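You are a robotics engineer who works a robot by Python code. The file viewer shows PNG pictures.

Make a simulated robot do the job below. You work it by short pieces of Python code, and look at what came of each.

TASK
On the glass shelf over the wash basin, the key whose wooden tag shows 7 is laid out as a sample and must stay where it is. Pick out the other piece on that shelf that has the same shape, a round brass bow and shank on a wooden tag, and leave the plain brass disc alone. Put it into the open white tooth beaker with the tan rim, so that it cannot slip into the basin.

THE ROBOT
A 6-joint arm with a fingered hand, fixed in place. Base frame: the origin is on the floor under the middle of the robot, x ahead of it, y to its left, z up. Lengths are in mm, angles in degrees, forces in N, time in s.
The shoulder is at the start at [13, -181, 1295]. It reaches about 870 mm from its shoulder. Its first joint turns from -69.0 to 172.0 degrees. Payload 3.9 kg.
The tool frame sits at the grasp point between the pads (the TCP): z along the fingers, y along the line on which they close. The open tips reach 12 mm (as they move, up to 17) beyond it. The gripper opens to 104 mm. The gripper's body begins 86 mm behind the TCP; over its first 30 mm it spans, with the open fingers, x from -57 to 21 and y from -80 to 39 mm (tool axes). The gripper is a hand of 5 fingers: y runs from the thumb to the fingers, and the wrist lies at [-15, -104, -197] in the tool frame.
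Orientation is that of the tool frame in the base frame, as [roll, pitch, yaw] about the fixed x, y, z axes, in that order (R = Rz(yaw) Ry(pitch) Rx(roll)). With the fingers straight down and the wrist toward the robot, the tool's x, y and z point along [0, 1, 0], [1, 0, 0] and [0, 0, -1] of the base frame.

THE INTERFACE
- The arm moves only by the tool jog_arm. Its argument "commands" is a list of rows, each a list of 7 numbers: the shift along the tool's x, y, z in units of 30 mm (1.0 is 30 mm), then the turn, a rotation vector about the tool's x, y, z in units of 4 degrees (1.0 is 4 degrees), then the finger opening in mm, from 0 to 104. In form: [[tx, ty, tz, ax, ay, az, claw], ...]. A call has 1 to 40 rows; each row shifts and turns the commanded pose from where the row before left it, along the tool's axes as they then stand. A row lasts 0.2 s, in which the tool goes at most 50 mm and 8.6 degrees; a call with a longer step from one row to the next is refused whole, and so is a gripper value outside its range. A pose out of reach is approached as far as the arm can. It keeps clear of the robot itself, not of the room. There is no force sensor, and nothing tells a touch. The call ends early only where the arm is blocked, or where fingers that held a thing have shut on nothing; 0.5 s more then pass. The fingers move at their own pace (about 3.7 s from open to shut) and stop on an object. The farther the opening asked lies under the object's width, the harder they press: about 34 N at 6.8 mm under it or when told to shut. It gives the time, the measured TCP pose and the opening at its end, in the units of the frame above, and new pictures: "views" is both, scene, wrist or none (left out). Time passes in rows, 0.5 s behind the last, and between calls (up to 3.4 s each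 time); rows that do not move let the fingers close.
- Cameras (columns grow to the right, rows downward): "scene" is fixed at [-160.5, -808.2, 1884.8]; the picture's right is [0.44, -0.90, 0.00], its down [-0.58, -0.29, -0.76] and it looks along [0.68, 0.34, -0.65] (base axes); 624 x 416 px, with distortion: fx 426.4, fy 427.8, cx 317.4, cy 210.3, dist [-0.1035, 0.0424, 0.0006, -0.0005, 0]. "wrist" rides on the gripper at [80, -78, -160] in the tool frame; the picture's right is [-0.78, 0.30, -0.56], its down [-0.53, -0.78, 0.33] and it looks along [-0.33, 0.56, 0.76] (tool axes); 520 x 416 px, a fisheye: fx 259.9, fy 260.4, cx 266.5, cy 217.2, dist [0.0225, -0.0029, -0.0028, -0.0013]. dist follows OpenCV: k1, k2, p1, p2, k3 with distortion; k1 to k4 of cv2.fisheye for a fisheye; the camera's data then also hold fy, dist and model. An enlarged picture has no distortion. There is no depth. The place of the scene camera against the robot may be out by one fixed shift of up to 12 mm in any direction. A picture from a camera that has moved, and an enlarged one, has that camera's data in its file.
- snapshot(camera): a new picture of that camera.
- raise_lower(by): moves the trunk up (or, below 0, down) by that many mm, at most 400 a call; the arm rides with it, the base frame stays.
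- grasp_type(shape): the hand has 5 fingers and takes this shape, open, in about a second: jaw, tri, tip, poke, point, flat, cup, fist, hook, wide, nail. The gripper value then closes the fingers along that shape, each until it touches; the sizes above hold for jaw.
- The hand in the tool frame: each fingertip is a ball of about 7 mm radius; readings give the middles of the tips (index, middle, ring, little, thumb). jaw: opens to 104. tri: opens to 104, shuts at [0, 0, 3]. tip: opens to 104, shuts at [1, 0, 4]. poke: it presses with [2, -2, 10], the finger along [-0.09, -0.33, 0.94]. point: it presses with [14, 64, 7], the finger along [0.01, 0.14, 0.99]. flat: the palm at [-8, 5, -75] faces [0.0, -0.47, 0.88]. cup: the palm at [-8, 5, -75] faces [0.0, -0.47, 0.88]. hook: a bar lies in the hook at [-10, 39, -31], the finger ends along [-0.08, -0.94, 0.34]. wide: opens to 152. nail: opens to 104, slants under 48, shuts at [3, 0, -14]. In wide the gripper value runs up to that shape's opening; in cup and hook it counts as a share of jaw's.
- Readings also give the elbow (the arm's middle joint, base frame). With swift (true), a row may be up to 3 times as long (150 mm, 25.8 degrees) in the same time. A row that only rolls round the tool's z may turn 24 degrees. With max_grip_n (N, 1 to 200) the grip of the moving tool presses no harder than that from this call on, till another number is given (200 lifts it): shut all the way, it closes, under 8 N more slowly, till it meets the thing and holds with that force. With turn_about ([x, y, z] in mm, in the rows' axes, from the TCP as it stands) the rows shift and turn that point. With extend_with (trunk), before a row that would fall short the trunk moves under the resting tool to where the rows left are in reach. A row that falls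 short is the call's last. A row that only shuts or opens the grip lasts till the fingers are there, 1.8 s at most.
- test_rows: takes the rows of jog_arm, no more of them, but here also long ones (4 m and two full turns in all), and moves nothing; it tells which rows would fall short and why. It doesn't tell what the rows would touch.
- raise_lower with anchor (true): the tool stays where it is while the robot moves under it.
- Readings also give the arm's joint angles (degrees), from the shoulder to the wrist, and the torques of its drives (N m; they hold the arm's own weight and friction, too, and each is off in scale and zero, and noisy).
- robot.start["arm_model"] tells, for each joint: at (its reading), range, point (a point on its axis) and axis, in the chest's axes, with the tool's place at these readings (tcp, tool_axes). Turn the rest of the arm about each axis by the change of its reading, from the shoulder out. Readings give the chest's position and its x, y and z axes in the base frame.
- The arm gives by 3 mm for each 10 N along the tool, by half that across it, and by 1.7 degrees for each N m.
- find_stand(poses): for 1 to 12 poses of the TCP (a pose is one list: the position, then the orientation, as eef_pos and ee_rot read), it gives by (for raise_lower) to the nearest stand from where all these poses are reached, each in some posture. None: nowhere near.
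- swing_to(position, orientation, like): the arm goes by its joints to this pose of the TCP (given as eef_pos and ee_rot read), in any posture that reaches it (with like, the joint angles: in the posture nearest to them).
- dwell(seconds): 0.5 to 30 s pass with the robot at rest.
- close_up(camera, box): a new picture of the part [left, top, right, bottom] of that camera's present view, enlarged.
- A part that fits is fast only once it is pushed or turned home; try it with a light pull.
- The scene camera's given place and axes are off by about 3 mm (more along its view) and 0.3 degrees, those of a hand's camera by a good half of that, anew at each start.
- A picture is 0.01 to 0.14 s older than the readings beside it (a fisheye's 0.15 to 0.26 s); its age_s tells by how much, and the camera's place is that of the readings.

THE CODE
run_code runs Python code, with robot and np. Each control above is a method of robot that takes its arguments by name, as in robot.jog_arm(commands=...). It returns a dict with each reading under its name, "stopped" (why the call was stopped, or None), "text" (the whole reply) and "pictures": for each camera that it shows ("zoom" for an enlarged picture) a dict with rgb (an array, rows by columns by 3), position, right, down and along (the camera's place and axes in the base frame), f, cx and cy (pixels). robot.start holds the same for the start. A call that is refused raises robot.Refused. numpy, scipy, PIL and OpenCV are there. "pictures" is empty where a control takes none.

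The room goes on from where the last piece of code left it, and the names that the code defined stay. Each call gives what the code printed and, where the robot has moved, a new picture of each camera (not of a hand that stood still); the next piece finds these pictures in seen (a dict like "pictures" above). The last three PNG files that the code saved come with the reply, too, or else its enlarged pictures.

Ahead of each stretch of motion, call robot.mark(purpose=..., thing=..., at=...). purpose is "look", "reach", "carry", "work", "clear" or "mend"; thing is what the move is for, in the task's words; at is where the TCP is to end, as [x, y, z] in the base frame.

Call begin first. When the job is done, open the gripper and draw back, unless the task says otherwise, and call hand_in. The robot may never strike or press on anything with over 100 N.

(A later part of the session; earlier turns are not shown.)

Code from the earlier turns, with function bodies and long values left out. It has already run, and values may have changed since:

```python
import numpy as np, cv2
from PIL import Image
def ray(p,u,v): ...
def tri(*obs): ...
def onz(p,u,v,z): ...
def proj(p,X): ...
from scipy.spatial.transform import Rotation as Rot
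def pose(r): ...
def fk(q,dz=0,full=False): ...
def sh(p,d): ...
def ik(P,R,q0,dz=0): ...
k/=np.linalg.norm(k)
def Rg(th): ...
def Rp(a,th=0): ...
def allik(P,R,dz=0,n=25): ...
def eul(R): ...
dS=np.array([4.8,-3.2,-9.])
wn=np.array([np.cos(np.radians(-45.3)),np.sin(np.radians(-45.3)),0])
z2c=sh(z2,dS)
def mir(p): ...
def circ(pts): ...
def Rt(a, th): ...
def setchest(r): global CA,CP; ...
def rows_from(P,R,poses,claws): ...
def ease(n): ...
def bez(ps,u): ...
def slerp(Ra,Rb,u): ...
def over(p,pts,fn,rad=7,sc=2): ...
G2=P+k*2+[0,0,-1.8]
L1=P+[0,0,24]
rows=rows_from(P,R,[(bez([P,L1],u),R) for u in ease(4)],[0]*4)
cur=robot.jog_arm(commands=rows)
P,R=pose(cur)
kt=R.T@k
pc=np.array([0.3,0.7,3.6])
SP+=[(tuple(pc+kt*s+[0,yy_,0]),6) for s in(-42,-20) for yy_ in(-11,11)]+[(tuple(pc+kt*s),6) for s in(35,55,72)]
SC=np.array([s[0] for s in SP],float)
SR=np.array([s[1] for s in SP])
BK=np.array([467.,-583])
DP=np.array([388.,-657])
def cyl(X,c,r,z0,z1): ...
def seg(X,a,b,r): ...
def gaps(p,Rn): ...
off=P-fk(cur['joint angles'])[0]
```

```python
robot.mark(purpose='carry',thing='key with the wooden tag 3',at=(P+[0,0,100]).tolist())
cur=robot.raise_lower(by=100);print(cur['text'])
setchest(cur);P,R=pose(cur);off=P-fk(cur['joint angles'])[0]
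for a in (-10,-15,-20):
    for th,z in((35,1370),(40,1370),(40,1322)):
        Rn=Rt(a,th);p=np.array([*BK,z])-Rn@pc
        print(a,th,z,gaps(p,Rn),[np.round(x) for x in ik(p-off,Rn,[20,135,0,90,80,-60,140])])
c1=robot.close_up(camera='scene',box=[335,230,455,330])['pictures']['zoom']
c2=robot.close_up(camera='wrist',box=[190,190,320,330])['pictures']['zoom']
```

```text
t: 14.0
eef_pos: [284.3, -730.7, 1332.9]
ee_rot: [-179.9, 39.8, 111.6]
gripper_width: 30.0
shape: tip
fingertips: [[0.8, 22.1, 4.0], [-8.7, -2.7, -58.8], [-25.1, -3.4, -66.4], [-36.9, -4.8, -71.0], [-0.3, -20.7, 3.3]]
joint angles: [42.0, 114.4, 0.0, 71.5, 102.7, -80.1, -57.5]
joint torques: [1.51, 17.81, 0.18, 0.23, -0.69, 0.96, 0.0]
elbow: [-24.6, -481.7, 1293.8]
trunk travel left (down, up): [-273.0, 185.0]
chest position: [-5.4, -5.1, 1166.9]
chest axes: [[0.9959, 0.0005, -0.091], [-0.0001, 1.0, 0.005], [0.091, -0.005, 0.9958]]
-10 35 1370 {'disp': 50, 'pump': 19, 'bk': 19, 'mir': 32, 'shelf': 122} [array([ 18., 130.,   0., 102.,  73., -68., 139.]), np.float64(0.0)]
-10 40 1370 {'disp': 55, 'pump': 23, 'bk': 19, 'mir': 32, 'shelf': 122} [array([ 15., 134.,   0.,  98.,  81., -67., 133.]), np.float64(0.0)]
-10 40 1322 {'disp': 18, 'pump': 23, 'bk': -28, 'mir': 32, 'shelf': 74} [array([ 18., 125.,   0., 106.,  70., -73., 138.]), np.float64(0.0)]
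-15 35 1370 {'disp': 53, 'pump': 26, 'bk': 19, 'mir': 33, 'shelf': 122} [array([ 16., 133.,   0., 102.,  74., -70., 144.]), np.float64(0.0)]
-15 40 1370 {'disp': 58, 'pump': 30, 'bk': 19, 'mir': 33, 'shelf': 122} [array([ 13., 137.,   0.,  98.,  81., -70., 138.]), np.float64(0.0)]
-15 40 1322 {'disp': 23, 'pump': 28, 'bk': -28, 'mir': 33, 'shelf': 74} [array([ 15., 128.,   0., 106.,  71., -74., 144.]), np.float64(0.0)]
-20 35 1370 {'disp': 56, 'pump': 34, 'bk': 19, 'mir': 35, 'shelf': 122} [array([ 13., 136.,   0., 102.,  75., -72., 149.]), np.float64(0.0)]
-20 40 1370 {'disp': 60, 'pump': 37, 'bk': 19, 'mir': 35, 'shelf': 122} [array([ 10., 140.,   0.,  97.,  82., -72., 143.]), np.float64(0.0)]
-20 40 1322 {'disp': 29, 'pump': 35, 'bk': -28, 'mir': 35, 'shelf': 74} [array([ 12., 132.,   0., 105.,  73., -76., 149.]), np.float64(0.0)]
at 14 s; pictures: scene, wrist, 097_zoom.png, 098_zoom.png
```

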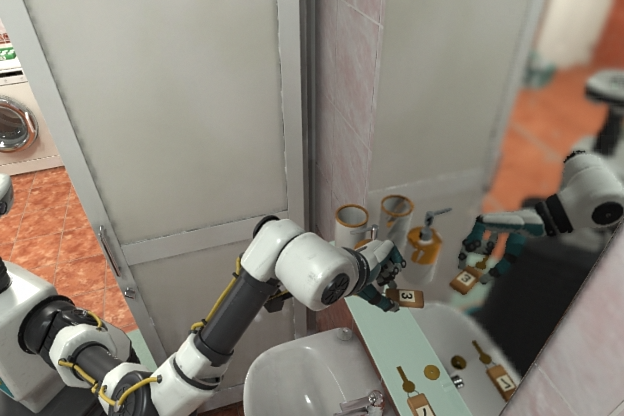

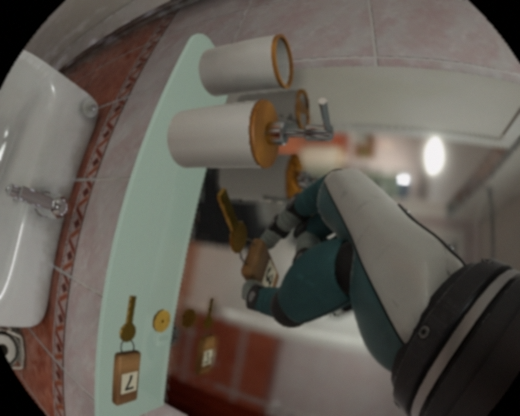

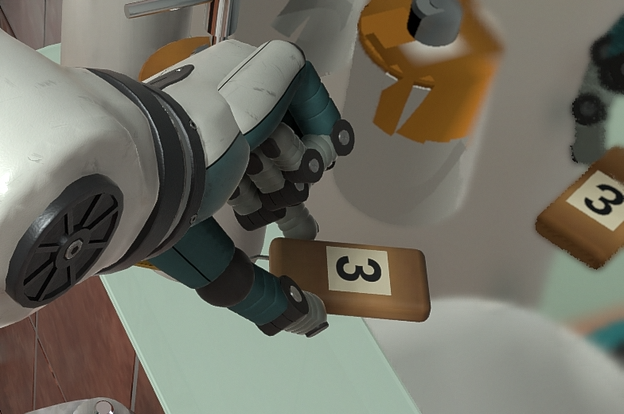

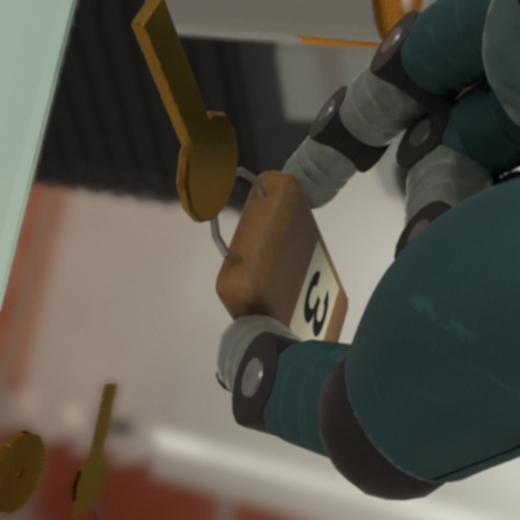

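```python
bw=robot.close_up(camera='wrist',box=[235,20,320,105])['pictures']['zoom']
RE=Rt(-17,40);PE=np.array([*BK,1372])-RE@pc
print(np.degrees(np.linalg.norm(Rot.from_matrix(R.T@RE).as_rotvec())))
from scipy.optimize import minimize
uu=np.linspace(0,1,25)[1:]
Rs=[slerp(R,RE,u) for u in uu]
ax0=fk(cur['joint angles'],full=True)[2][1]
def rin(y): return np.interp(-y,[300,380,450,520,600,660,720],[232,302,330,336,324,298,260])
def cost(x):
    ps=[bez([P,x[:3],x[3:],PE],u) for u in uu]
    c=np.linalg.norm(np.diff([P]+ps,axis=0),axis=1);c=c.sum()+.05*(c**2).sum()
    for p,Rn in zip(ps,Rs):
        X=SC@Rn.T+p
        d=[(cyl(X,DP,36,1200,1305),30),(np.minimum(cyl(X,DP,13,1300,1372),seg(X,[388,-657,1364],[354,-625,1366],5)),30),(cyl(X,BK,35,1200,1303),20),(795-X@wn,30)]
        for dd,m in d: c+=max(0,m-(dd-SR).min())**2
        W=p+Rn@[-15,-104,-197];rho=np.hypot(*(W-ax0)[[0,2]])
        c+=max(0,rin(W[1])+25-rho)**2+max(0,np.linalg.norm(W-ax0)-605)**2
    return c
o=minimize(cost,[270,-660,1400,380,-560,1420],method='Powell',options=dict(maxfev=1500));x=o.x;print(x.round(0),o.fun)
us=ease(28)
poses=[(bez([P,x[:3],x[3:],PE],u),slerp(R,RE,u)) for u in us]
q=cur['joint angles']
for p,Rn in poses:
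    q,e=ik(p-off,Rn,q);print(p.round(0),q.round(0),round(e,1),gaps(p,Rn),(p+Rn@[-15,-104,-197]).round(0))
rows=rows_from(P,R,poses,[0]*len(us))
print(np.linalg.norm(np.array(rows)[:,:3],axis=1).max()*30,np.linalg.norm(np.array(rows)[:,3:6],axis=1).max()*4)
print(robot.test_rows(commands=rows)['text'])
```

```text
144.2299389225347
[ 310. -650. 1411.  260. -502. 1378.] 569.1116144319691
[ 285. -728. 1336.] [ 42. 115.   0.  72. 103. -80. -55.] 0.0 {'disp': 58, 'pump': 57, 'bk': 150, 'mir': 26, 'shelf': 123} [ 146. -659. 1496.]
[ 286. -724. 1339.] [ 42. 115.   0.  73. 103. -79. -52.] 0.0 {'disp': 58, 'pump': 54, 'bk': 149, 'mir': 28, 'shelf': 127} [ 145. -655. 1498.]
[ 288. -718. 1344.] [ 43. 115.   0.  74. 102. -79. -48.] 0.0 {'disp': 60, 'pump': 50, 'bk': 148, 'mir': 31, 'shelf': 130} [ 145. -648. 1501.]
[ 289. -711. 1349.] [ 45. 115.   0.  76. 100. -79. -43.] 0.0 {'disp': 62, 'pump': 47, 'bk': 148, 'mir': 36, 'shelf': 135} [ 144. -641. 1504.]
[ 290. -703. 1355.] [ 46. 114.   0.  78.  98. -78. -36.] 0.0 {'disp': 63, 'pump': 44, 'bk': 148, 'mir': 42, 'shelf': 139} [ 143. -631. 1506.]
[ 292. -693. 1360.] [ 48. 114.   0.  81.  96. -79. -29.] 0.0 {'disp': 65, 'pump': 42, 'bk': 149, 'mir': 48, 'shelf': 142} [ 142. -620. 1509.]
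[ 293. -682. 1365.] [ 50. 113.   0.  84.  93. -79. -21.] 0.0 {'disp': 67, 'pump': 42, 'bk': 148, 'mir': 56, 'shelf': 145} [ 141. -607. 1511.]
[ 294. -671. 1370.] [ 52. 112.   0.  88.  90. -80. -13.] 0.0 {'disp': 70, 'pump': 41, 'bk': 148, 'mir': 65, 'shelf': 147} [ 140. -593. 1512.]
[ 295. -658. 1374.] [ 55. 110.   0.  91.  86. -81.  -4.] 0.0 {'disp': 74, 'pump': 38, 'bk': 147, 'mir': 75, 'shelf': 148} [ 139. -578. 1512.]
[ 296. -646. 1378.] [ 57. 109.   0.  95.  82. -83.   5.] 0.0 {'disp': 73, 'pump': 36, 'bk': 145, 'mir': 85, 'shelf': 149} [ 138. -562. 1512.]
[ 298. -633. 1380.] [ 58. 107.   0.  98.  79. -85.  14.] 0.0 {'disp': 71, 'pump': 32, 'bk': 142, 'mir': 95, 'shelf': 149} [ 139. -545. 1511.]
[ 300. -620. 1382.] [ 60. 106.   0. 102.  75. -87.  24.] 0.0 {'disp': 70, 'pump': 30, 'bk': 140, 'mir': 105, 'shelf': 148} [ 141. -527. 1509.]
[ 303. -607. 1384.] [ 60. 106.   0. 105.  72. -89.  33.] 0.0 {'disp': 69, 'pump': 29, 'bk': 137, 'mir': 113, 'shelf': 146} [ 144. -510. 1507.]
[ 307. -596. 1384.] [ 59. 106.   0. 108.  70. -91.  43.] 0.0 {'disp': 67, 'pump': 30, 'bk': 134, 'mir': 121, 'shelf': 144} [ 149. -494. 1504.]
[ 313. -586. 1384.] [ 58. 106.   0. 110.  69. -91.  53.] 0.0 {'disp': 65, 'pump': 31, 'bk': 130, 'mir': 127, 'shelf': 141} [ 156. -478. 1501.]
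[ 320. -577. 1384.] [ 56. 108.   0. 112.  68. -91.  63.] 0.0 {'disp': 63, 'pump': 30, 'bk': 123, 'mir': 129, 'shelf': 139} [ 165. -464. 1499.]
[ 328. -569. 1383.] [ 53. 110.   0. 114.  67. -91.  73.] 0.0 {'disp': 61, 'pump': 28, 'bk': 113, 'mir': 128, 'shelf': 136} [ 175. -452. 1496.]
[ 338. -564. 1382.] [ 49. 113.   0. 115.  67. -90.  83.] 0.0 {'disp': 57, 'pump': 29, 'bk': 102, 'mir': 126, 'shelf': 133} [ 188. -442. 1494.]
[ 350. -560. 1381.] [ 45. 116.   0. 115.  68. -88.  93.] 0.0 {'disp': 54, 'pump': 31, 'bk': 90, 'mir': 121, 'shelf': 131} [ 203. -434. 1492.]
[ 363. -559. 1379.] [ 41. 119.   0. 114.  69. -86. 102.] 0.0 {'disp': 50, 'pump': 36, 'bk': 77, 'mir': 115, 'shelf': 129} [ 219. -428. 1490.]
[ 377. -559. 1378.] [ 36. 123.   0. 113.  70. -84. 110.] 0.0 {'disp': 47, 'pump': 39, 'bk': 63, 'mir': 106, 'shelf': 127} [ 237. -425. 1489.]
[ 392. -560. 1377.] [ 32. 126.   0. 111.  72. -82. 117.] 0.0 {'disp': 44, 'pump': 34, 'bk': 49, 'mir': 96, 'shelf': 125} [ 255. -423. 1488.]
[ 407. -563. 1376.] [ 28. 129.   0. 109.  74. -79. 124.] 0.0 {'disp': 44, 'pump': 31, 'bk': 35, 'mir': 84, 'shelf': 124} [ 273. -423. 1488.]
[ 421. -567. 1375.] [ 23. 132.   0. 107.  76. -77. 129.] 0.0 {'disp': 45, 'pump': 28, 'bk': 24, 'mir': 72, 'shelf': 124} [ 291. -425. 1488.]
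[ 435. -571. 1375.] [ 20. 134.   0. 104.  77. -75. 133.] 0.0 {'disp': 48, 'pump': 29, 'bk': 21, 'mir': 60, 'shelf': 124} [ 307. -427. 1488.]
[ 447. -575. 1374.] [ 16. 136.   0. 102.  79. -73. 136.] 0.0 {'disp': 53, 'pump': 33, 'bk': 20, 'mir': 49, 'shelf': 123} [ 321. -430. 1488.]
[ 457. -579. 1374.] [ 14. 138.   0.  99.  81. -71. 139.] 0.0 {'disp': 57, 'pump': 34, 'bk': 20, 'mir': 40, 'shelf': 123} [ 333. -433. 1489.]
[ 464. -581. 1374.] [ 12. 139.   0.  98.  82. -70. 140.] 0.0 {'disp': 61, 'pump': 33, 'bk': 21, 'mir': 34, 'shelf': 124} [ 341. -435. 1489.]
15.302854544678645 7.072864852865736
every row is in reach
fingertips at the last pose, as now bent (base frame): [[462.0, -602.0, 1372.0], [417.0, -562.0, 1405.0], [402.0, -557.0, 1397.0], [392.0, -553.0, 1391.0], [473.0, -561.0, 1372.0]]
at 14 s; pictures: scene, wrist, 100_zoom.png
```

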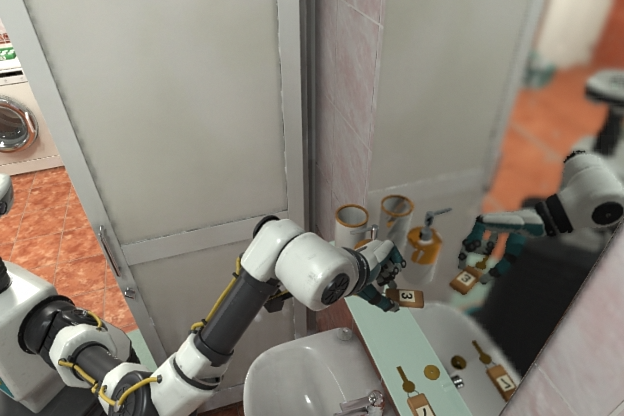

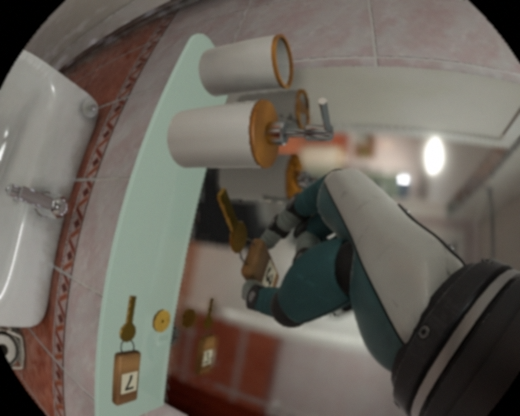

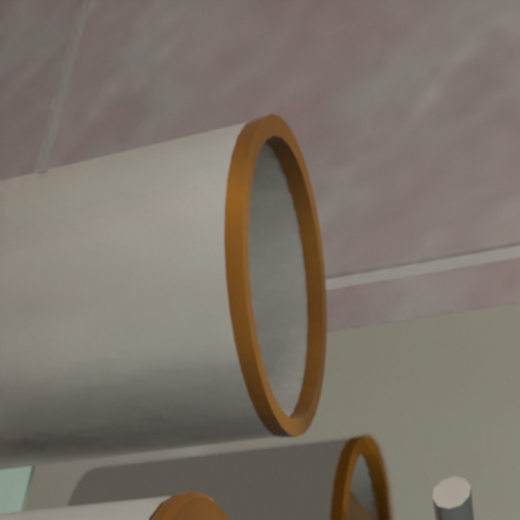

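```python
rim=tri((z2c,196,87),(bw,284,276));sp=tri((z2c,192,146),(bw,452,492));print(rim,sp)
assert np.linalg.norm(sp[0]-[354,-625,1366])<8 and np.linalg.norm(rim[0]-[467,-583,1303])<8
robot.mark(purpose='carry',thing='key with the wooden tag 3',at=PE.tolist())
cur=robot.jog_arm(commands=rows);print(cur['text']);print(PE,eul(RE))
c1=robot.close_up(camera='scene',box=[300,140,420,245])['pictures']['zoom']
c2=robot.close_up(camera='wrist',box=[200,185,350,335])['pictures']['zoom']
```

```text
(array([ 464.2, -582.4, 1307.3]), [3.1, 3.1]) (array([ 353.3, -624.2, 1369.2]), [1.8, 1.8])
t: 20.6
eef_pos: [464.0, -578.3, 1375.3]
ee_rot: [179.7, -50.1, -16.8]
gripper_width: 30.1
shape: tip
fingertips: [[0.3, 20.3, 3.0], [-8.7, -2.7, -58.8], [-25.1, -3.4, -66.4], [-36.9, -4.8, -71.0], [1.0, -22.1, 3.1]]
joint angles: [11.9, 138.3, 0.0, 97.9, 81.6, -70.6, 140.1]
joint torques: [8.32, 13.36, 0.09, -3.03, -2.17, 0.22, -0.06]
elbow: [33.9, -401.6, 1415.5]
joints allow a turn about the tool's z of: [20.0, -70.0]
trunk travel left (down, up): [-273.0, 185.0]
chest position: [-4.2, -3.6, 1166.9]
chest axes: [[0.9958, 0.0003, -0.0915], [0.0, 1.0, 0.0037], [0.0915, -0.0037, 0.9958]]
[ 464.38299094 -581.46791581 1374.08422206] [180. -50. -17.]
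at 21 s; pictures: scene, wrist, 104_zoom.png, 105_zoom.png
```

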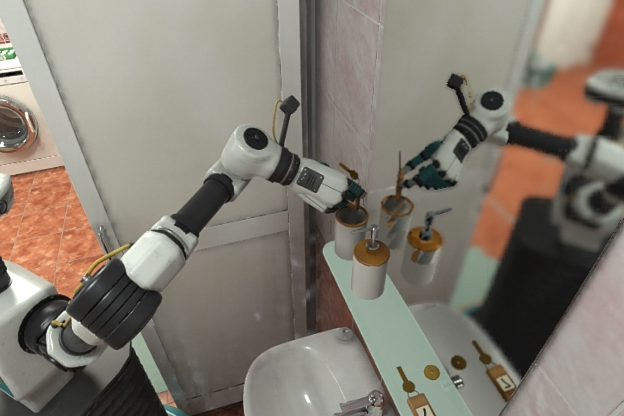

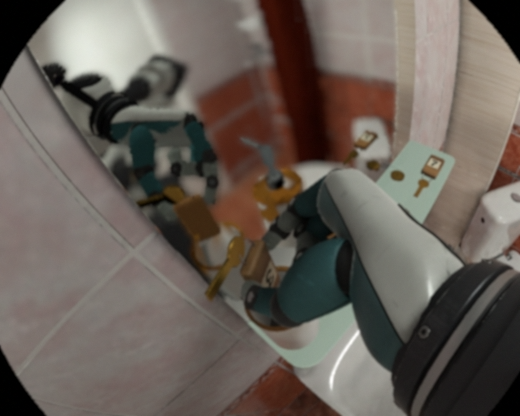

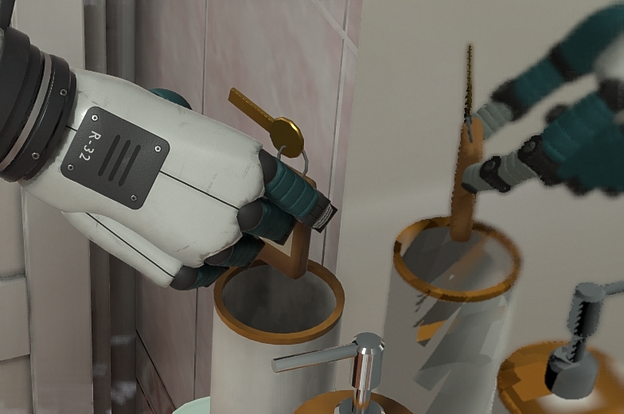

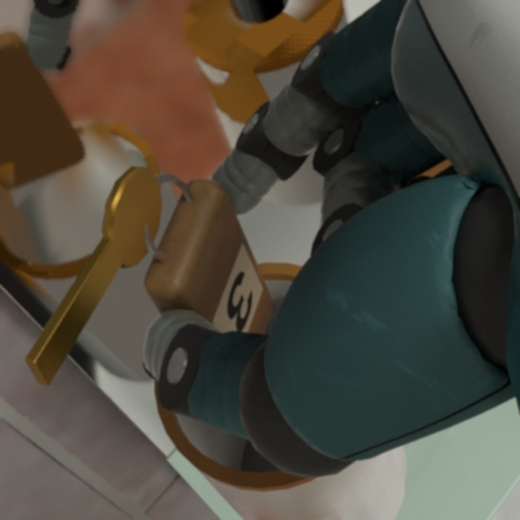

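```python
d1=robot.close_up(camera='scene',box=[325,150,425,235])['pictures']['zoom']
d2=robot.close_up(camera='wrist',box=[200,220,325,345])['pictures']['zoom']
P,R=pose(cur);tips=np.array(cur['fingertips'])@R.T+P;print(tips.round(1))
c1c=sh(c1,dS)
print('tip',tri((c1c,231,94),(c2,37,372)),'bow',tri((c1c,287,137),(c2,133,216)))
for z in (1300,1303,1306):
    print(z,circ([onz(c2,u,v,z) for u,v in [(156,392),(177,448),(215,478),(265,490),(305,483),(270,263),(298,266)]]),circ([onz(z2c,u,v,z) for u,v in [(139,86),(253,90),(196,49),(196,124)]]))
pcw=P+R@pc;kw=R@kt;yw=R[:,1];nw=np.cross(kw,yw);print(pcw,kw,yw,nw)
box=np.array([pcw+kw*a+yw*b+nw*c for a in(-48,14) for b in(-16.5,16.5) for c in(-5,7)])
ring=np.array([[467+34.5*np.cos(t),-583+34.5*np.sin(t),1303] for t in np.linspace(0,6.28,24)])
over(sh(d1,dS),np.r_[box,ring],'o1.png',.5);over(d2,np.r_[box,ring],'o2.png',.5)
```

```text
[[ 460.4 -598.4 1373.7]
 [ 416.4 -560.8 1406.3]
 [ 400.9 -555.3 1398.6]
 [ 390.7 -550.8 1392.5]
 [ 473.4 -558.1 1374. ]]
tip (array([ 489.5, -542.8, 1404.2]), [0.1, 0.1]) bow (array([ 476.6, -578.7, 1397.4]), [0.1, 0.1])
1300 (array([ 467.5, -583.5,   35.2]), np.float64(0.3)) (array([ 471.8, -582.2,   34.6]), np.float64(0.1))
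1303 (array([ 466.8, -582.3,   34.8]), np.float64(0.3)) (array([ 468.5, -583.4,   34.4]), np.float64(0.1))
1306 (array([ 466.2, -581. ,   34.3]), np.float64(0.3)) (array([ 465.3, -584.6,   34.2]), np.float64(0.2))
[ 466.61764583 -579.84120203 1373.22331355] [-4.54525625e-04  4.49730426e-03  9.99989784e-01] [-0.29287324 -0.95614538  0.00335861] [ 0.95615071 -0.29286872  0.00175173]
at 21 s; pictures: o1.png, o2.png
```

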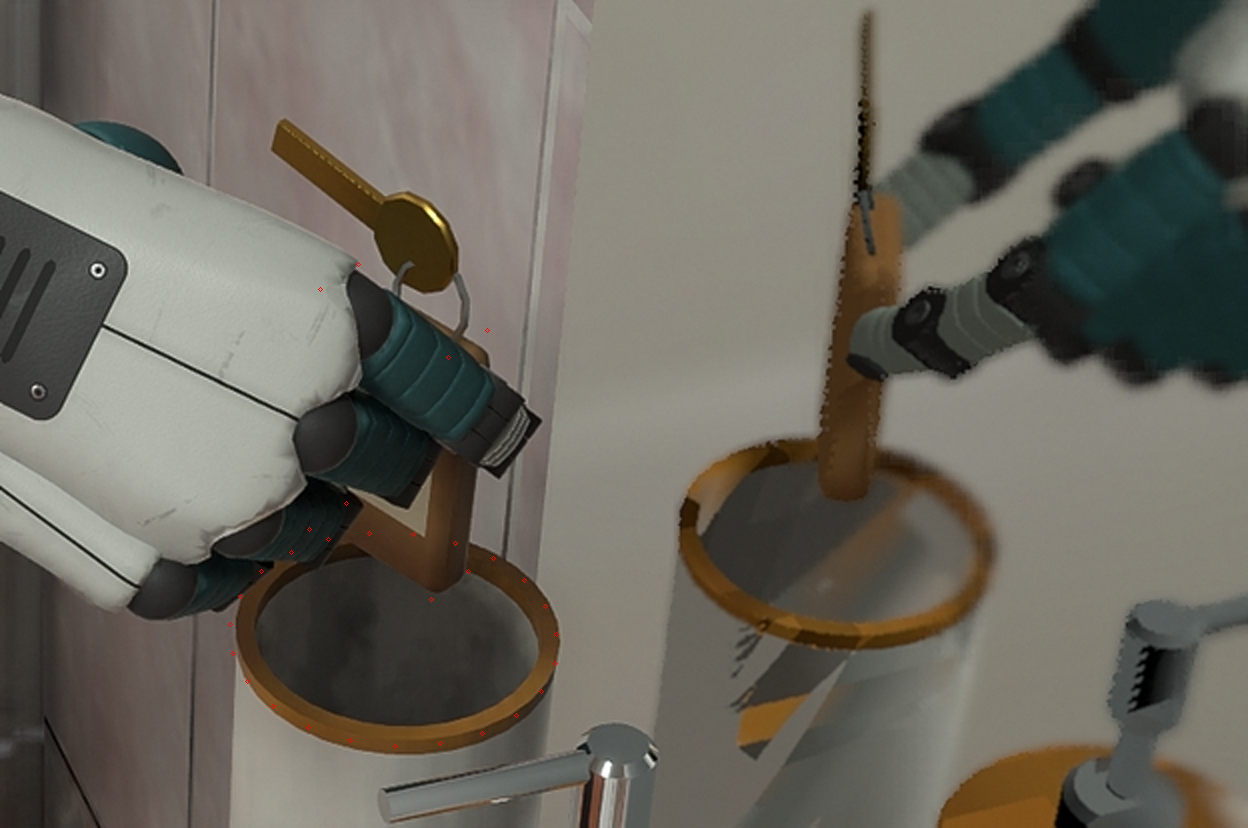

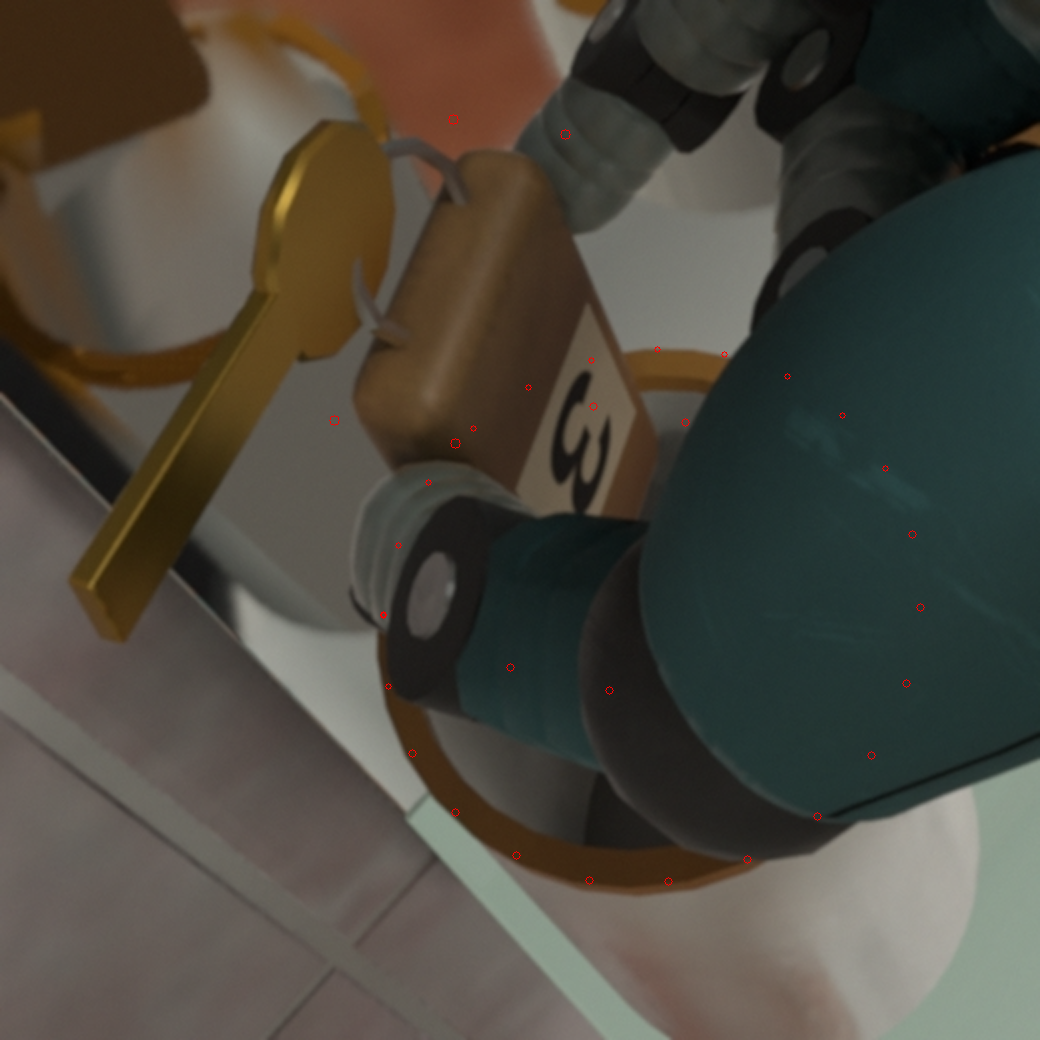

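```python
setchest(cur);off=P-fk(cur['joint angles'])[0]
d3=sh(robot.close_up(camera='scene',box=[290,135,480,255])['pictures']['zoom'],dS)
im=cv2.resize(d3['rgb'].copy(),None,fx=2.5,fy=2.5,interpolation=cv2.INTER_CUBIC)
X=SC@R.T+P
for p in (d3,mir(d3)):
    for t,rad,uv in list(zip(X,SR,proj(p,X)))[:18]:
        cv2.circle(im,tuple(int(2.5*c+1) for c in uv),int(2.5*rad*p['f']/((t-p['position'])@p['along'])),(255,0,0),1)
Image.fromarray(im).save('o1.png')
BK=np.array([467.,-582.8])
def rimgap(X): return np.hypot(np.maximum(np.abs(np.hypot(*(X[:,:2]-BK).T)-32.3)-2.3,0),np.maximum(X[:,2]-1303.5,0))
HC=np.r_[SC[:18],[[1,30,4],[0,-31,3],[4,40,-12]]];HR=np.r_[SR[:18],7,9,8]
# tag pose in hand from the label corners
lab=[tri((sh(d1,dS),426/2,540/2),(d2,636/2,410/2))];print('label corner',lab,[(lab[0][0]-pcw)@a for a in (yw,nw,kw)])
for a in (-17,-22):
  for phi in (0,10,15):
    R1=Rt(a,41);y1=R1[:,1];n1=np.cross([0,0,1],y1)
    Rn=Rot.from_rotvec(np.radians(phi)*n1).as_matrix()@R1
    for z in (1330,1325,1320):
        p=np.array([*BK,z])+y1*7-n1*5-Rn@pc
        g=rimgap(HC@Rn.T+p)-HR
        print(a,phi,z,'lean',round((Rn@kt)@y1,2),'rim',g.min().round(1),g.argmin(),gaps(p,Rn),[np.round(x) for x in ik(p-off,Rn,cur['joint angles'])])
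```

```text
label corner [(array([ 460.9, -590.9, 1336.5]), [0.2, 0.2])] [np.float64(12.12502485809097), np.float64(-2.2924845200762016), np.float64(-36.770074340231226)]
-17 0 1330 lean -0.0 rim 18.1 19 {'disp': 25, 'pump': 22, 'bk': -20, 'mir': 35, 'shelf': 82} [array([ 15., 130.,   0., 104.,  73., -75., 143.]), np.float64(0.0)]
-17 0 1325 lean -0.0 rim 13.2 19 {'disp': 22, 'pump': 22, 'bk': -25, 'mir': 35, 'shelf': 77} [array([ 15., 129.,   0., 104.,  72., -76., 143.]), np.float64(0.0)]
-17 0 1320 lean -0.0 rim 8.3 19 {'disp': 20, 'pump': 24, 'bk': -30, 'mir': 35, 'shelf': 72} [array([ 15., 128.,   0., 105.,  71., -77., 143.]), np.float64(0.0)]
-17 10 1330 lean 0.17 rim 14.7 18 {'disp': 23, 'pump': 17, 'bk': -22, 'mir': 35, 'shelf': 80} [array([ 15., 131.,   0.,  99.,  84., -72., 142.]), np.float64(0.0)]
-17 10 1325 lean 0.17 rim 9.7 18 {'disp': 21, 'pump': 19, 'bk': -27, 'mir': 35, 'shelf': 75} [array([ 16., 130.,   0., 100.,  83., -73., 142.]), np.float64(0.0)]
-17 10 1320 lean 0.17 rim 4.8 18 {'disp': 19, 'pump': 19, 'bk': -28, 'mir': 35, 'shelf': 70} [array([ 16., 129.,   0., 101.,  82., -73., 143.]), np.float64(0.0)]
-17 15 1330 lean 0.26 rim 12.2 18 {'disp': 23, 'pump': 16, 'bk': -22, 'mir': 35, 'shelf': 80} [array([ 15., 131.,   0.,  97.,  89., -71., 141.]), np.float64(0.0)]
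-17 15 1325 lean 0.26 rim 7.2 18 {'disp': 20, 'pump': 16, 'bk': -27, 'mir': 35, 'shelf': 75} [array([ 16., 130.,   0.,  98.,  88., -71., 141.]), np.float64(0.0)]
-17 15 1320 lean 0.26 rim 2.2 18 {'disp': 18, 'pump': 16, 'bk': -32, 'mir': 35, 'shelf': 70} [array([ 16., 129.,   0.,  99.,  87., -72., 142.]), np.float64(0.0)]
-22 0 1330 lean -0.0 rim 18.1 19 {'disp': 30, 'pump': 29, 'bk': -20, 'mir': 37, 'shelf': 82} [array([ 12., 133.,   0., 103.,  75., -77., 148.]), np.float64(0.0)]
-22 0 1325 lean -0.0 rim 13.2 19 {'disp': 28, 'pump': 29, 'bk': -25, 'mir': 37, 'shelf': 77} [array([ 12., 132.,   0., 104.,  74., -78., 148.]), np.float64(0.0)]
-22 0 1320 lean -0.0 rim 8.3 19 {'disp': 25, 'pump': 30, 'bk': -30, 'mir': 37, 'shelf': 72} [array([ 12., 131.,   0., 105.,  73., -78., 149.]), np.float64(0.0)]
-22 10 1330 lean 0.17 rim 14.7 18 {'disp': 28, 'pump': 24, 'bk': -22, 'mir': 38, 'shelf': 80} [array([ 13., 134.,   0.,  99.,  85., -74., 147.]), np.float64(0.0)]
-22 10 1325 lean 0.17 rim 9.7 18 {'disp': 25, 'pump': 23, 'bk': -27, 'mir': 38, 'shelf': 75} [array([ 13., 133.,   0., 100.,  84., -74., 148.]), np.float64(0.0)]
-22 10 1320 lean 0.17 rim 4.8 18 {'disp': 23, 'pump': 24, 'bk': -28, 'mir': 38, 'shelf': 70} [array([ 13., 132.,   0., 101.,  83., -75., 148.]), np.float64(0.0)]
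-22 15 1330 lean 0.26 rim 12.2 18 {'disp': 27, 'pump': 20, 'bk': -22, 'mir': 38, 'shelf': 80} [array([ 13., 134.,   0.,  97.,  90., -73., 146.]), np.float64(0.0)]
-22 15 1325 lean 0.26 rim 7.2 18 {'disp': 24, 'pump': 20, 'bk': -27, 'mir': 38, 'shelf': 75} [array([ 13., 133.,   0.,  98.,  88., -73., 147.]), np.float64(0.0)]
-22 15 1320 lean 0.26 rim 2.2 18 {'disp': 22, 'pump': 21, 'bk': -32, 'mir': 38, 'shelf': 70} [array([ 14., 132.,   0.,  99.,  87., -73., 148.]), np.float64(0.0)]
at 21 s; pictures: o1.png
```

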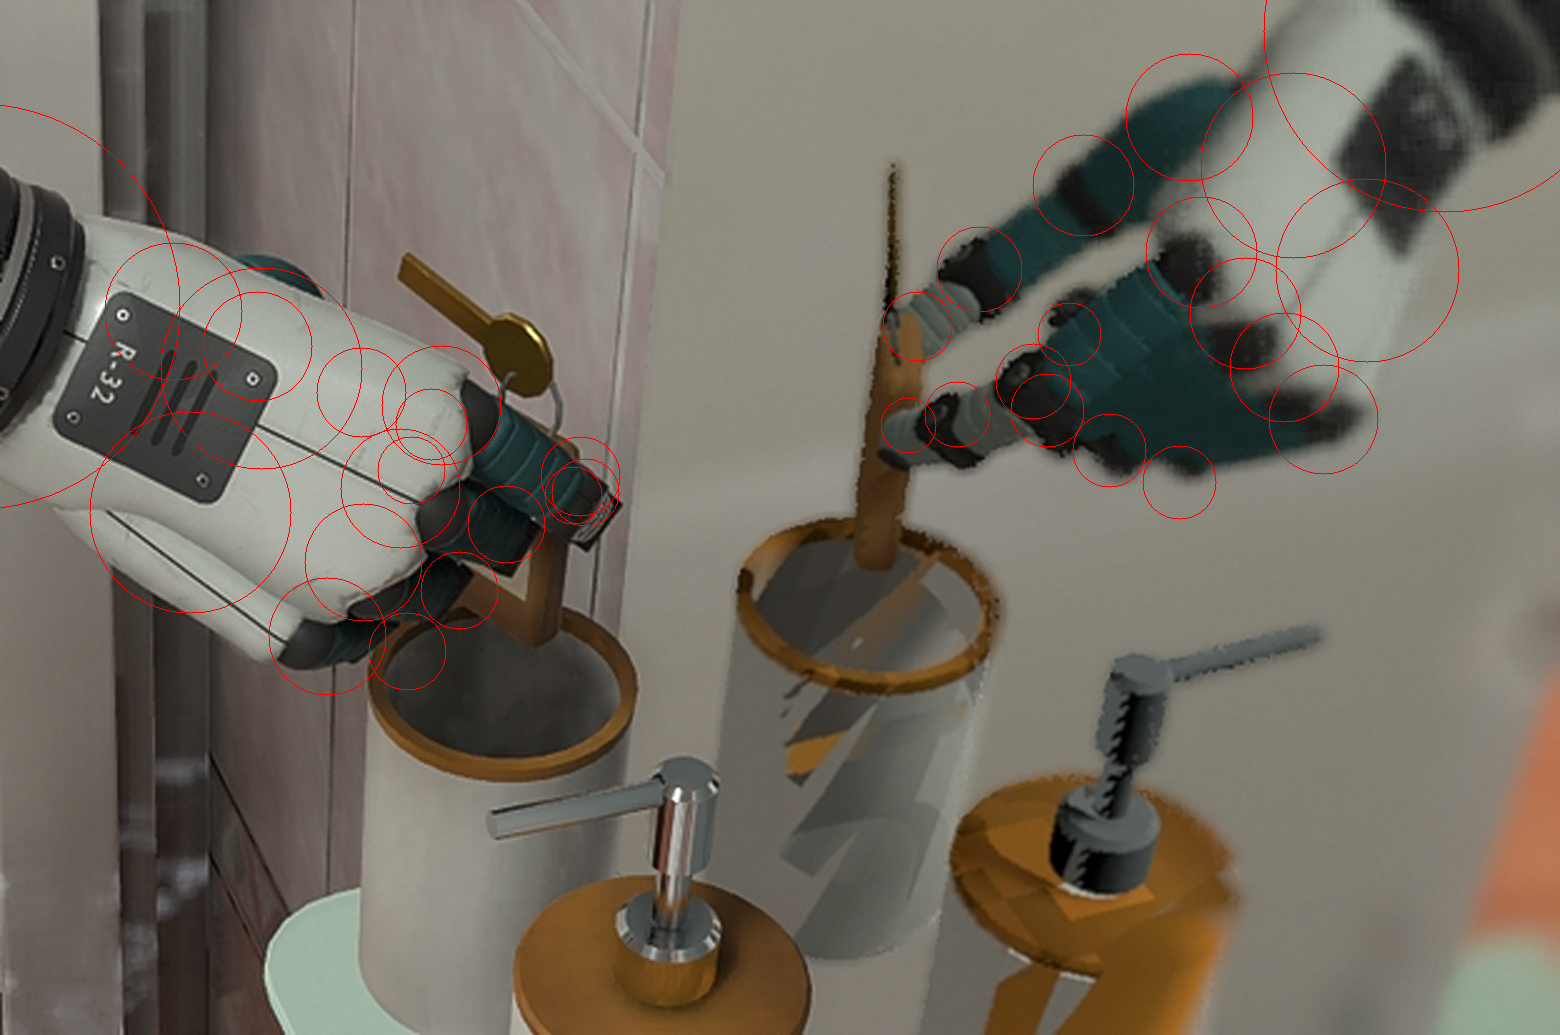

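```python
R1=Rt(-22,39);y1=R1[:,1];n1=np.cross([0,0,1],y1)
RI=Rot.from_rotvec(np.radians(12)*n1).as_matrix()@R1
PI=np.array([*BK,1322])+y1*7-n1*6-RI@pc
poses=[(bez([P,PI+[0,0,25],PI],u),slerp(R,RI,min(1,1.2*u))) for u in ease(8)]
for p,Rn in poses:
    cs=np.array([pc+kt*-47+[0,b,0]+R.T@nw*c for b in(-16.5,16.5) for c in(-3,9)])@Rn.T+p
    print(p.round(0),(rimgap(HC@Rn.T+p)-HR).min().round(1),gaps(p,Rn),np.hypot(*(cs[:,:2]-BK).T).max().round(1))
rows=rows_from(P,R,poses,[0]*8)
assert 'every row is in reach' in robot.test_rows(commands=rows)['text']
robot.mark(purpose='carry',thing='key with the wooden tag 3',at=PI.tolist())
cur=robot.jog_arm(commands=rows);print(cur['text']);print(PI,eul(RI))
c1=robot.close_up(camera='scene',box=[315,165,435,255])['pictures']['zoom']
c2=robot.close_up(camera='wrist',box=[190,200,340,350])['pictures']['zoom']
```

```text
[ 463. -579. 1372.] 58.0 {'disp': 60, 'pump': 34, 'bk': 18, 'mir': 37, 'shelf': 121} 20.0
[ 461. -581. 1366.] 52.4 {'disp': 53, 'pump': 31, 'bk': 12, 'mir': 37, 'shelf': 115} 19.2
[ 460. -582. 1358.] 43.4 {'disp': 46, 'pump': 28, 'bk': 4, 'mir': 37, 'shelf': 107} 18.9
[ 458. -584. 1349.] 33.5 {'disp': 38, 'pump': 26, 'bk': -4, 'mir': 38, 'shelf': 98} 19.2
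[ 457. -585. 1341.] 23.6 {'disp': 32, 'pump': 24, 'bk': -13, 'mir': 38, 'shelf': 89} 19.8
[ 456. -585. 1333.] 14.8 {'disp': 28, 'pump': 22, 'bk': -21, 'mir': 39, 'shelf': 81} 20.7
[ 456. -586. 1327.] 8.9 {'disp': 24, 'pump': 22, 'bk': -27, 'mir': 39, 'shelf': 75} 20.6
[ 456. -586. 1324.] 5.8 {'disp': 23, 'pump': 22, 'bk': -30, 'mir': 39, 'shelf': 72} 20.6
t: 23.0
eef_pos: [456.9, -587.7, 1323.9]
ee_rot: [-161.3, -49.4, -36.4]
gripper_width: 30.0
shape: tip
fingertips: [[-0.5, 21.4, 4.6], [-8.7, -2.7, -58.8], [-25.1, -3.4, -66.4], [-36.9, -4.8, -71.0], [-0.4, -20.5, 3.3]]
joint angles: [14.8, 130.5, 0.0, 101.5, 81.7, -74.7, 149.8]
joint torques: [7.74, 14.72, 0.08, -2.95, -1.96, 0.19, -0.07]
elbow: [27.5, -433.1, 1381.1]
joints allow a turn about the tool's z of: [80.0, -40.0]
trunk travel left (down, up): [-273.0, 185.0]
chest position: [-4.2, -3.9, 1166.9]
chest axes: [[0.9958, 0.0004, -0.0915], [0.0, 1.0, 0.0039], [0.0915, -0.0039, 0.9958]]
[ 456.1437961  -585.68082329 1324.13353478] [-161.33730886  -49.47861007  -36.39963424]
at 23 s; pictures: scene, wrist, 112_zoom.png, 113_zoom.png
```

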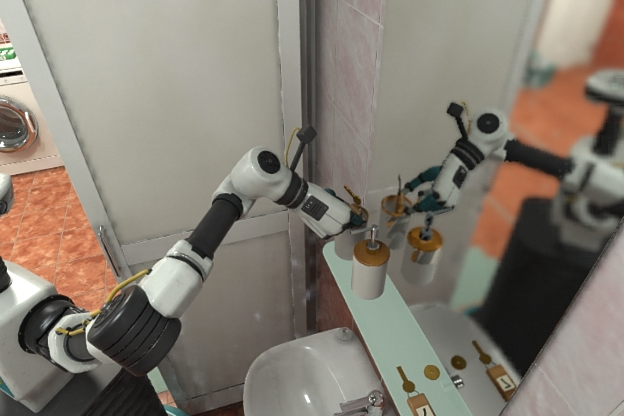

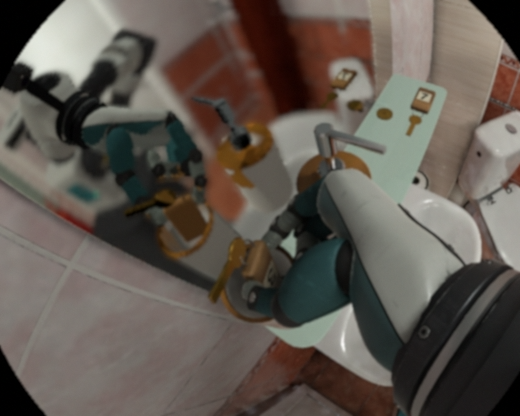

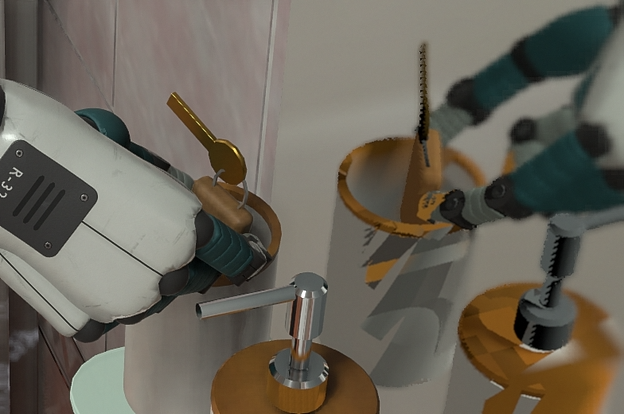

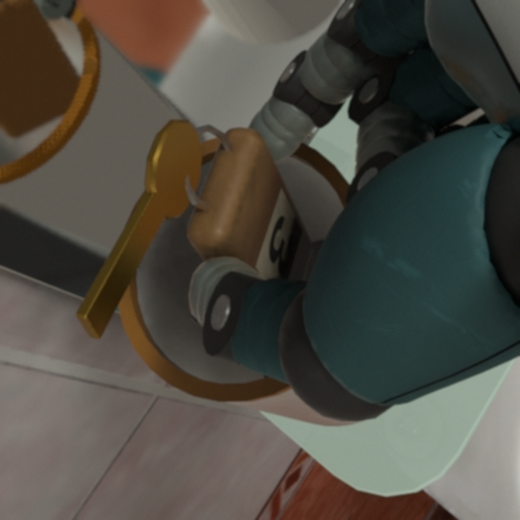

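```python
tp=tri((sh(c1,dS),171,97),(c2,87,326));print(tp,np.hypot(*(tp[0][:2]-BK)))
robot.mark(purpose='clear',thing='key with the wooden tag 3',at=list(cur['eef_pos']))
cur=robot.jog_arm(commands=[[0,0,0,0,0,0,46]]);print(cur['text'])
c1=robot.close_up(camera='scene',box=[315,165,435,255])['pictures']['zoom']
c2=robot.close_up(camera='wrist',box=[190,200,340,350])['pictures']['zoom']
```

```text
(array([ 478.8, -559.4, 1361.7]), [0.5, 0.5]) 26.206869328479492
t: 24.3
eef_pos: [456.8, -587.7, 1323.9]
ee_rot: [-161.3, -49.4, -36.4]
gripper_width: 46.9
shape: tip
fingertips: [[-0.1, 30.5, 4.0], [-9.2, -4.4, -47.5], [-24.8, -6.4, -55.6], [-37.3, -9.1, -61.2], [-0.2, -31.1, 2.4]]
joint angles: [14.8, 130.5, 0.0, 101.5, 81.7, -74.7, 149.8]
joint torques: [7.18, 15.14, -0.09, -2.81, -1.99, 0.23, -0.09]
elbow: [27.5, -433.1, 1381.1]
joints allow a turn about the tool's z of: [80.0, -40.0]
trunk travel left (down, up): [-273.0, 185.0]
chest position: [-4.2, -3.8, 1166.9]
chest axes: [[0.9958, 0.0004, -0.0915], [0.0, 1.0, 0.0039], [0.0915, -0.0039, 0.9958]]
at 24 s; pictures: scene, wrist, 116_zoom.png, 117_zoom.png
```

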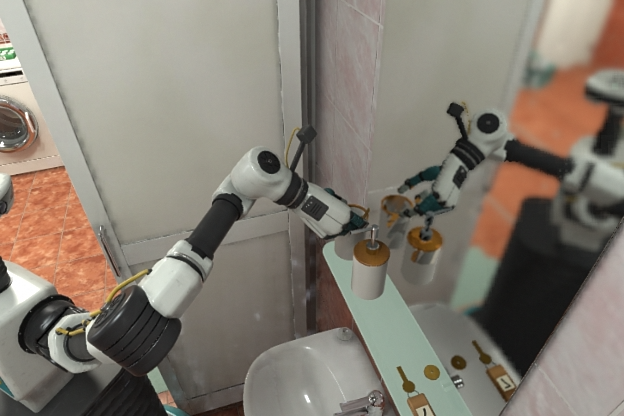

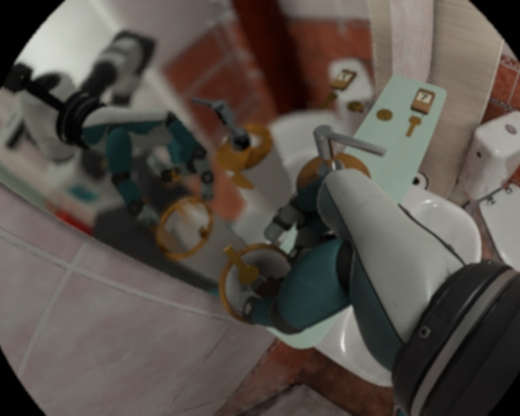

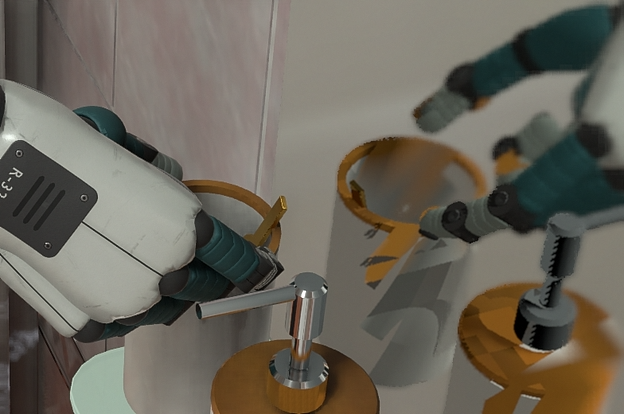

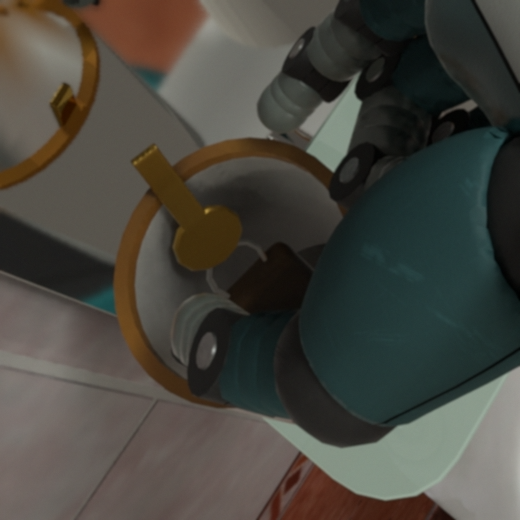

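```python
P,R=pose(cur);setchest(cur);off=P-fk(cur['joint angles'])[0]
PO=P+[-85,85,50]
poses=[(bez([P,P+[-12,18,35],PO],u),R) for u in ease(9)]
q=cur['joint angles'];ok=True
for p,Rn in poses:
    q,e=ik(p-off,Rn,q);g=gaps(p,Rn);rg=(rimgap(HC@Rn.T+p)-HR).min();ok&=(e<1 and g['pump']>15 and rg>5)
    print(p.round(0),q.round(0),round(e,1),round(rg,1),g)
rows=rows_from(P,R,poses,[46,46,46,56,66,76,86,96,104])
t=robot.test_rows(commands=rows)['text'];print(t)
if ok and 'every row is in reach' in t:
    robot.mark(purpose='clear',thing='white tooth beaker with the key in it',at=PO.tolist())
    cur=robot.jog_arm(commands=rows);print(cur['text'])
    f1=robot.close_up(camera='scene',box=[330,300,480,416])['pictures']['zoom']
    f2=robot.close_up(camera='scene',box=[310,190,460,310])['pictures']['zoom']
    f3=robot.close_up(camera='wrist',box=[170,130,300,260])['pictures']['zoom']
```

```text
[ 455. -586. 1328.] [ 15. 131.   0. 101.  83. -75. 150.] 0.0 9.2 {'disp': 24, 'pump': 21, 'bk': -26, 'mir': 39, 'shelf': 76}
[ 452. -581. 1334.] [ 16. 132.   0. 102.  84. -75. 149.] 0.0 15.5 {'disp': 31, 'pump': 23, 'bk': -20, 'mir': 45, 'shelf': 82}
[ 445. -574. 1342.] [ 17. 134.   0. 102.  85. -75. 149.] 0.0 23.3 {'disp': 41, 'pump': 28, 'bk': -12, 'mir': 54, 'shelf': 90}
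[ 436. -564. 1350.] [ 19. 135.   0. 104.  87. -76. 149.] 0.0 31.9 {'disp': 51, 'pump': 34, 'bk': -4, 'mir': 69, 'shelf': 98}
[ 423. -551. 1358.] [ 21. 136.   0. 106.  88. -78. 150.] 0.0 42.2 {'disp': 62, 'pump': 36, 'bk': 12, 'mir': 87, 'shelf': 106}
[ 408. -536. 1364.] [ 24. 137.   0. 109.  90. -79. 150.] 0.0 55.9 {'disp': 75, 'pump': 44, 'bk': 33, 'mir': 108, 'shelf': 112}
[ 392. -522. 1369.] [ 27. 139.   0. 112.  92. -81. 151.] 0.0 71.7 {'disp': 89, 'pump': 57, 'bk': 54, 'mir': 129, 'shelf': 117}
[ 379. -510. 1372.] [ 29. 140.   0. 114.  94. -82. 151.] 0.0 86.0 {'disp': 102, 'pump': 70, 'bk': 72, 'mir': 146, 'shelf': 120}
[ 372. -503. 1374.] [ 31. 141.   0. 115.  95. -82. 152.] 0.0 94.7 {'disp': 110, 'pump': 79, 'bk': 82, 'mir': 157, 'shelf': 122}
every row is in reach
fingertips at the last pose, as now bent (base frame): [[364.0, -530.0, 1364.0], [332.0, -487.0, 1396.0], [318.0, -477.0, 1390.0], [308.0, -470.0, 1385.0], [386.0, -475.0, 1377.0]]
t: 27.2
eef_pos: [371.7, -502.6, 1372.9]
ee_rot: [-161.3, -49.4, -36.4]
gripper_width: 98.3
shape: tip
fingertips: [[1.0, 57.6, 1.6], [-9.2, -3.6, -47.4], [-24.8, -6.4, -55.6], [-37.3, -9.1, -61.2], [-0.1, -59.0, 2.3]]
joint angles: [30.8, 141.0, 0.0, 115.9, 94.7, -82.0, 152.5]
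joint torques: [2.55, 10.75, 0.09, -3.26, -1.98, 0.19, -0.05]
elbow: [-52.9, -391.0, 1409.8]
joints allow a turn about the tool's z of: [20.0, -50.0]
trunk travel left (down, up): [-273.0, 185.0]
chest position: [-4.8, -3.2, 1166.8]
chest axes: [[0.9959, 0.0003, -0.0909], [0.0, 1.0, 0.0033], [0.0909, -0.0033, 0.9959]]
at 27 s; pictures: scene, wrist, 121_zoom.png, 122_zoom.png, 123_zoom.png
```

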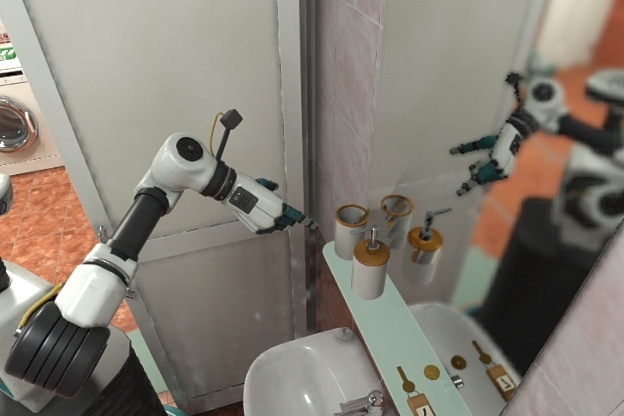

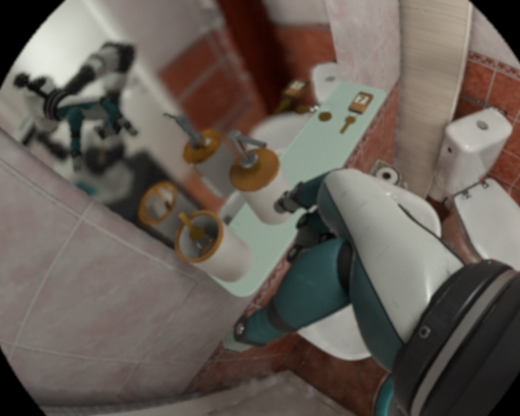

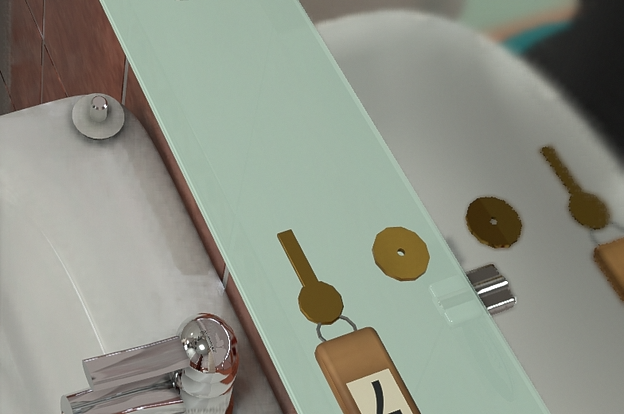

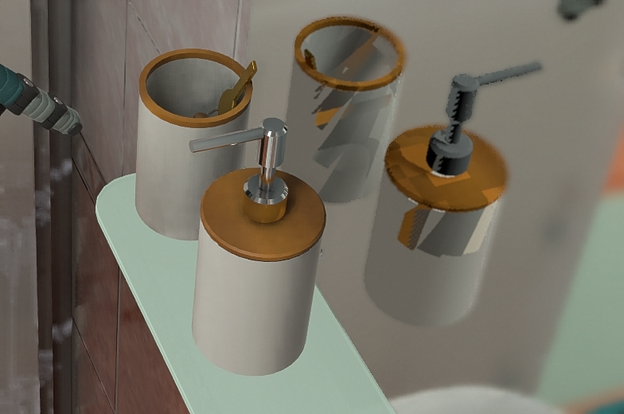

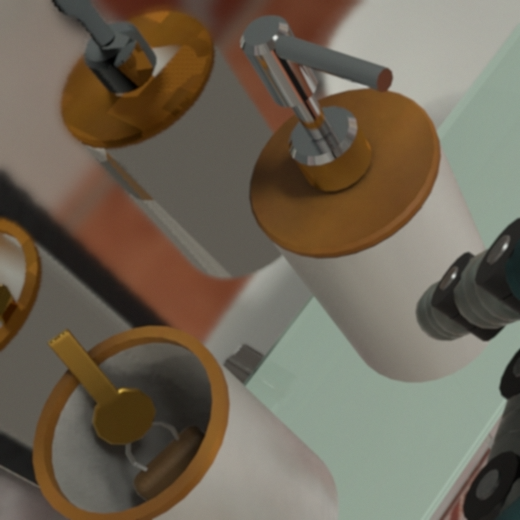

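Request:
hand_in()

```text
Handed in.
```

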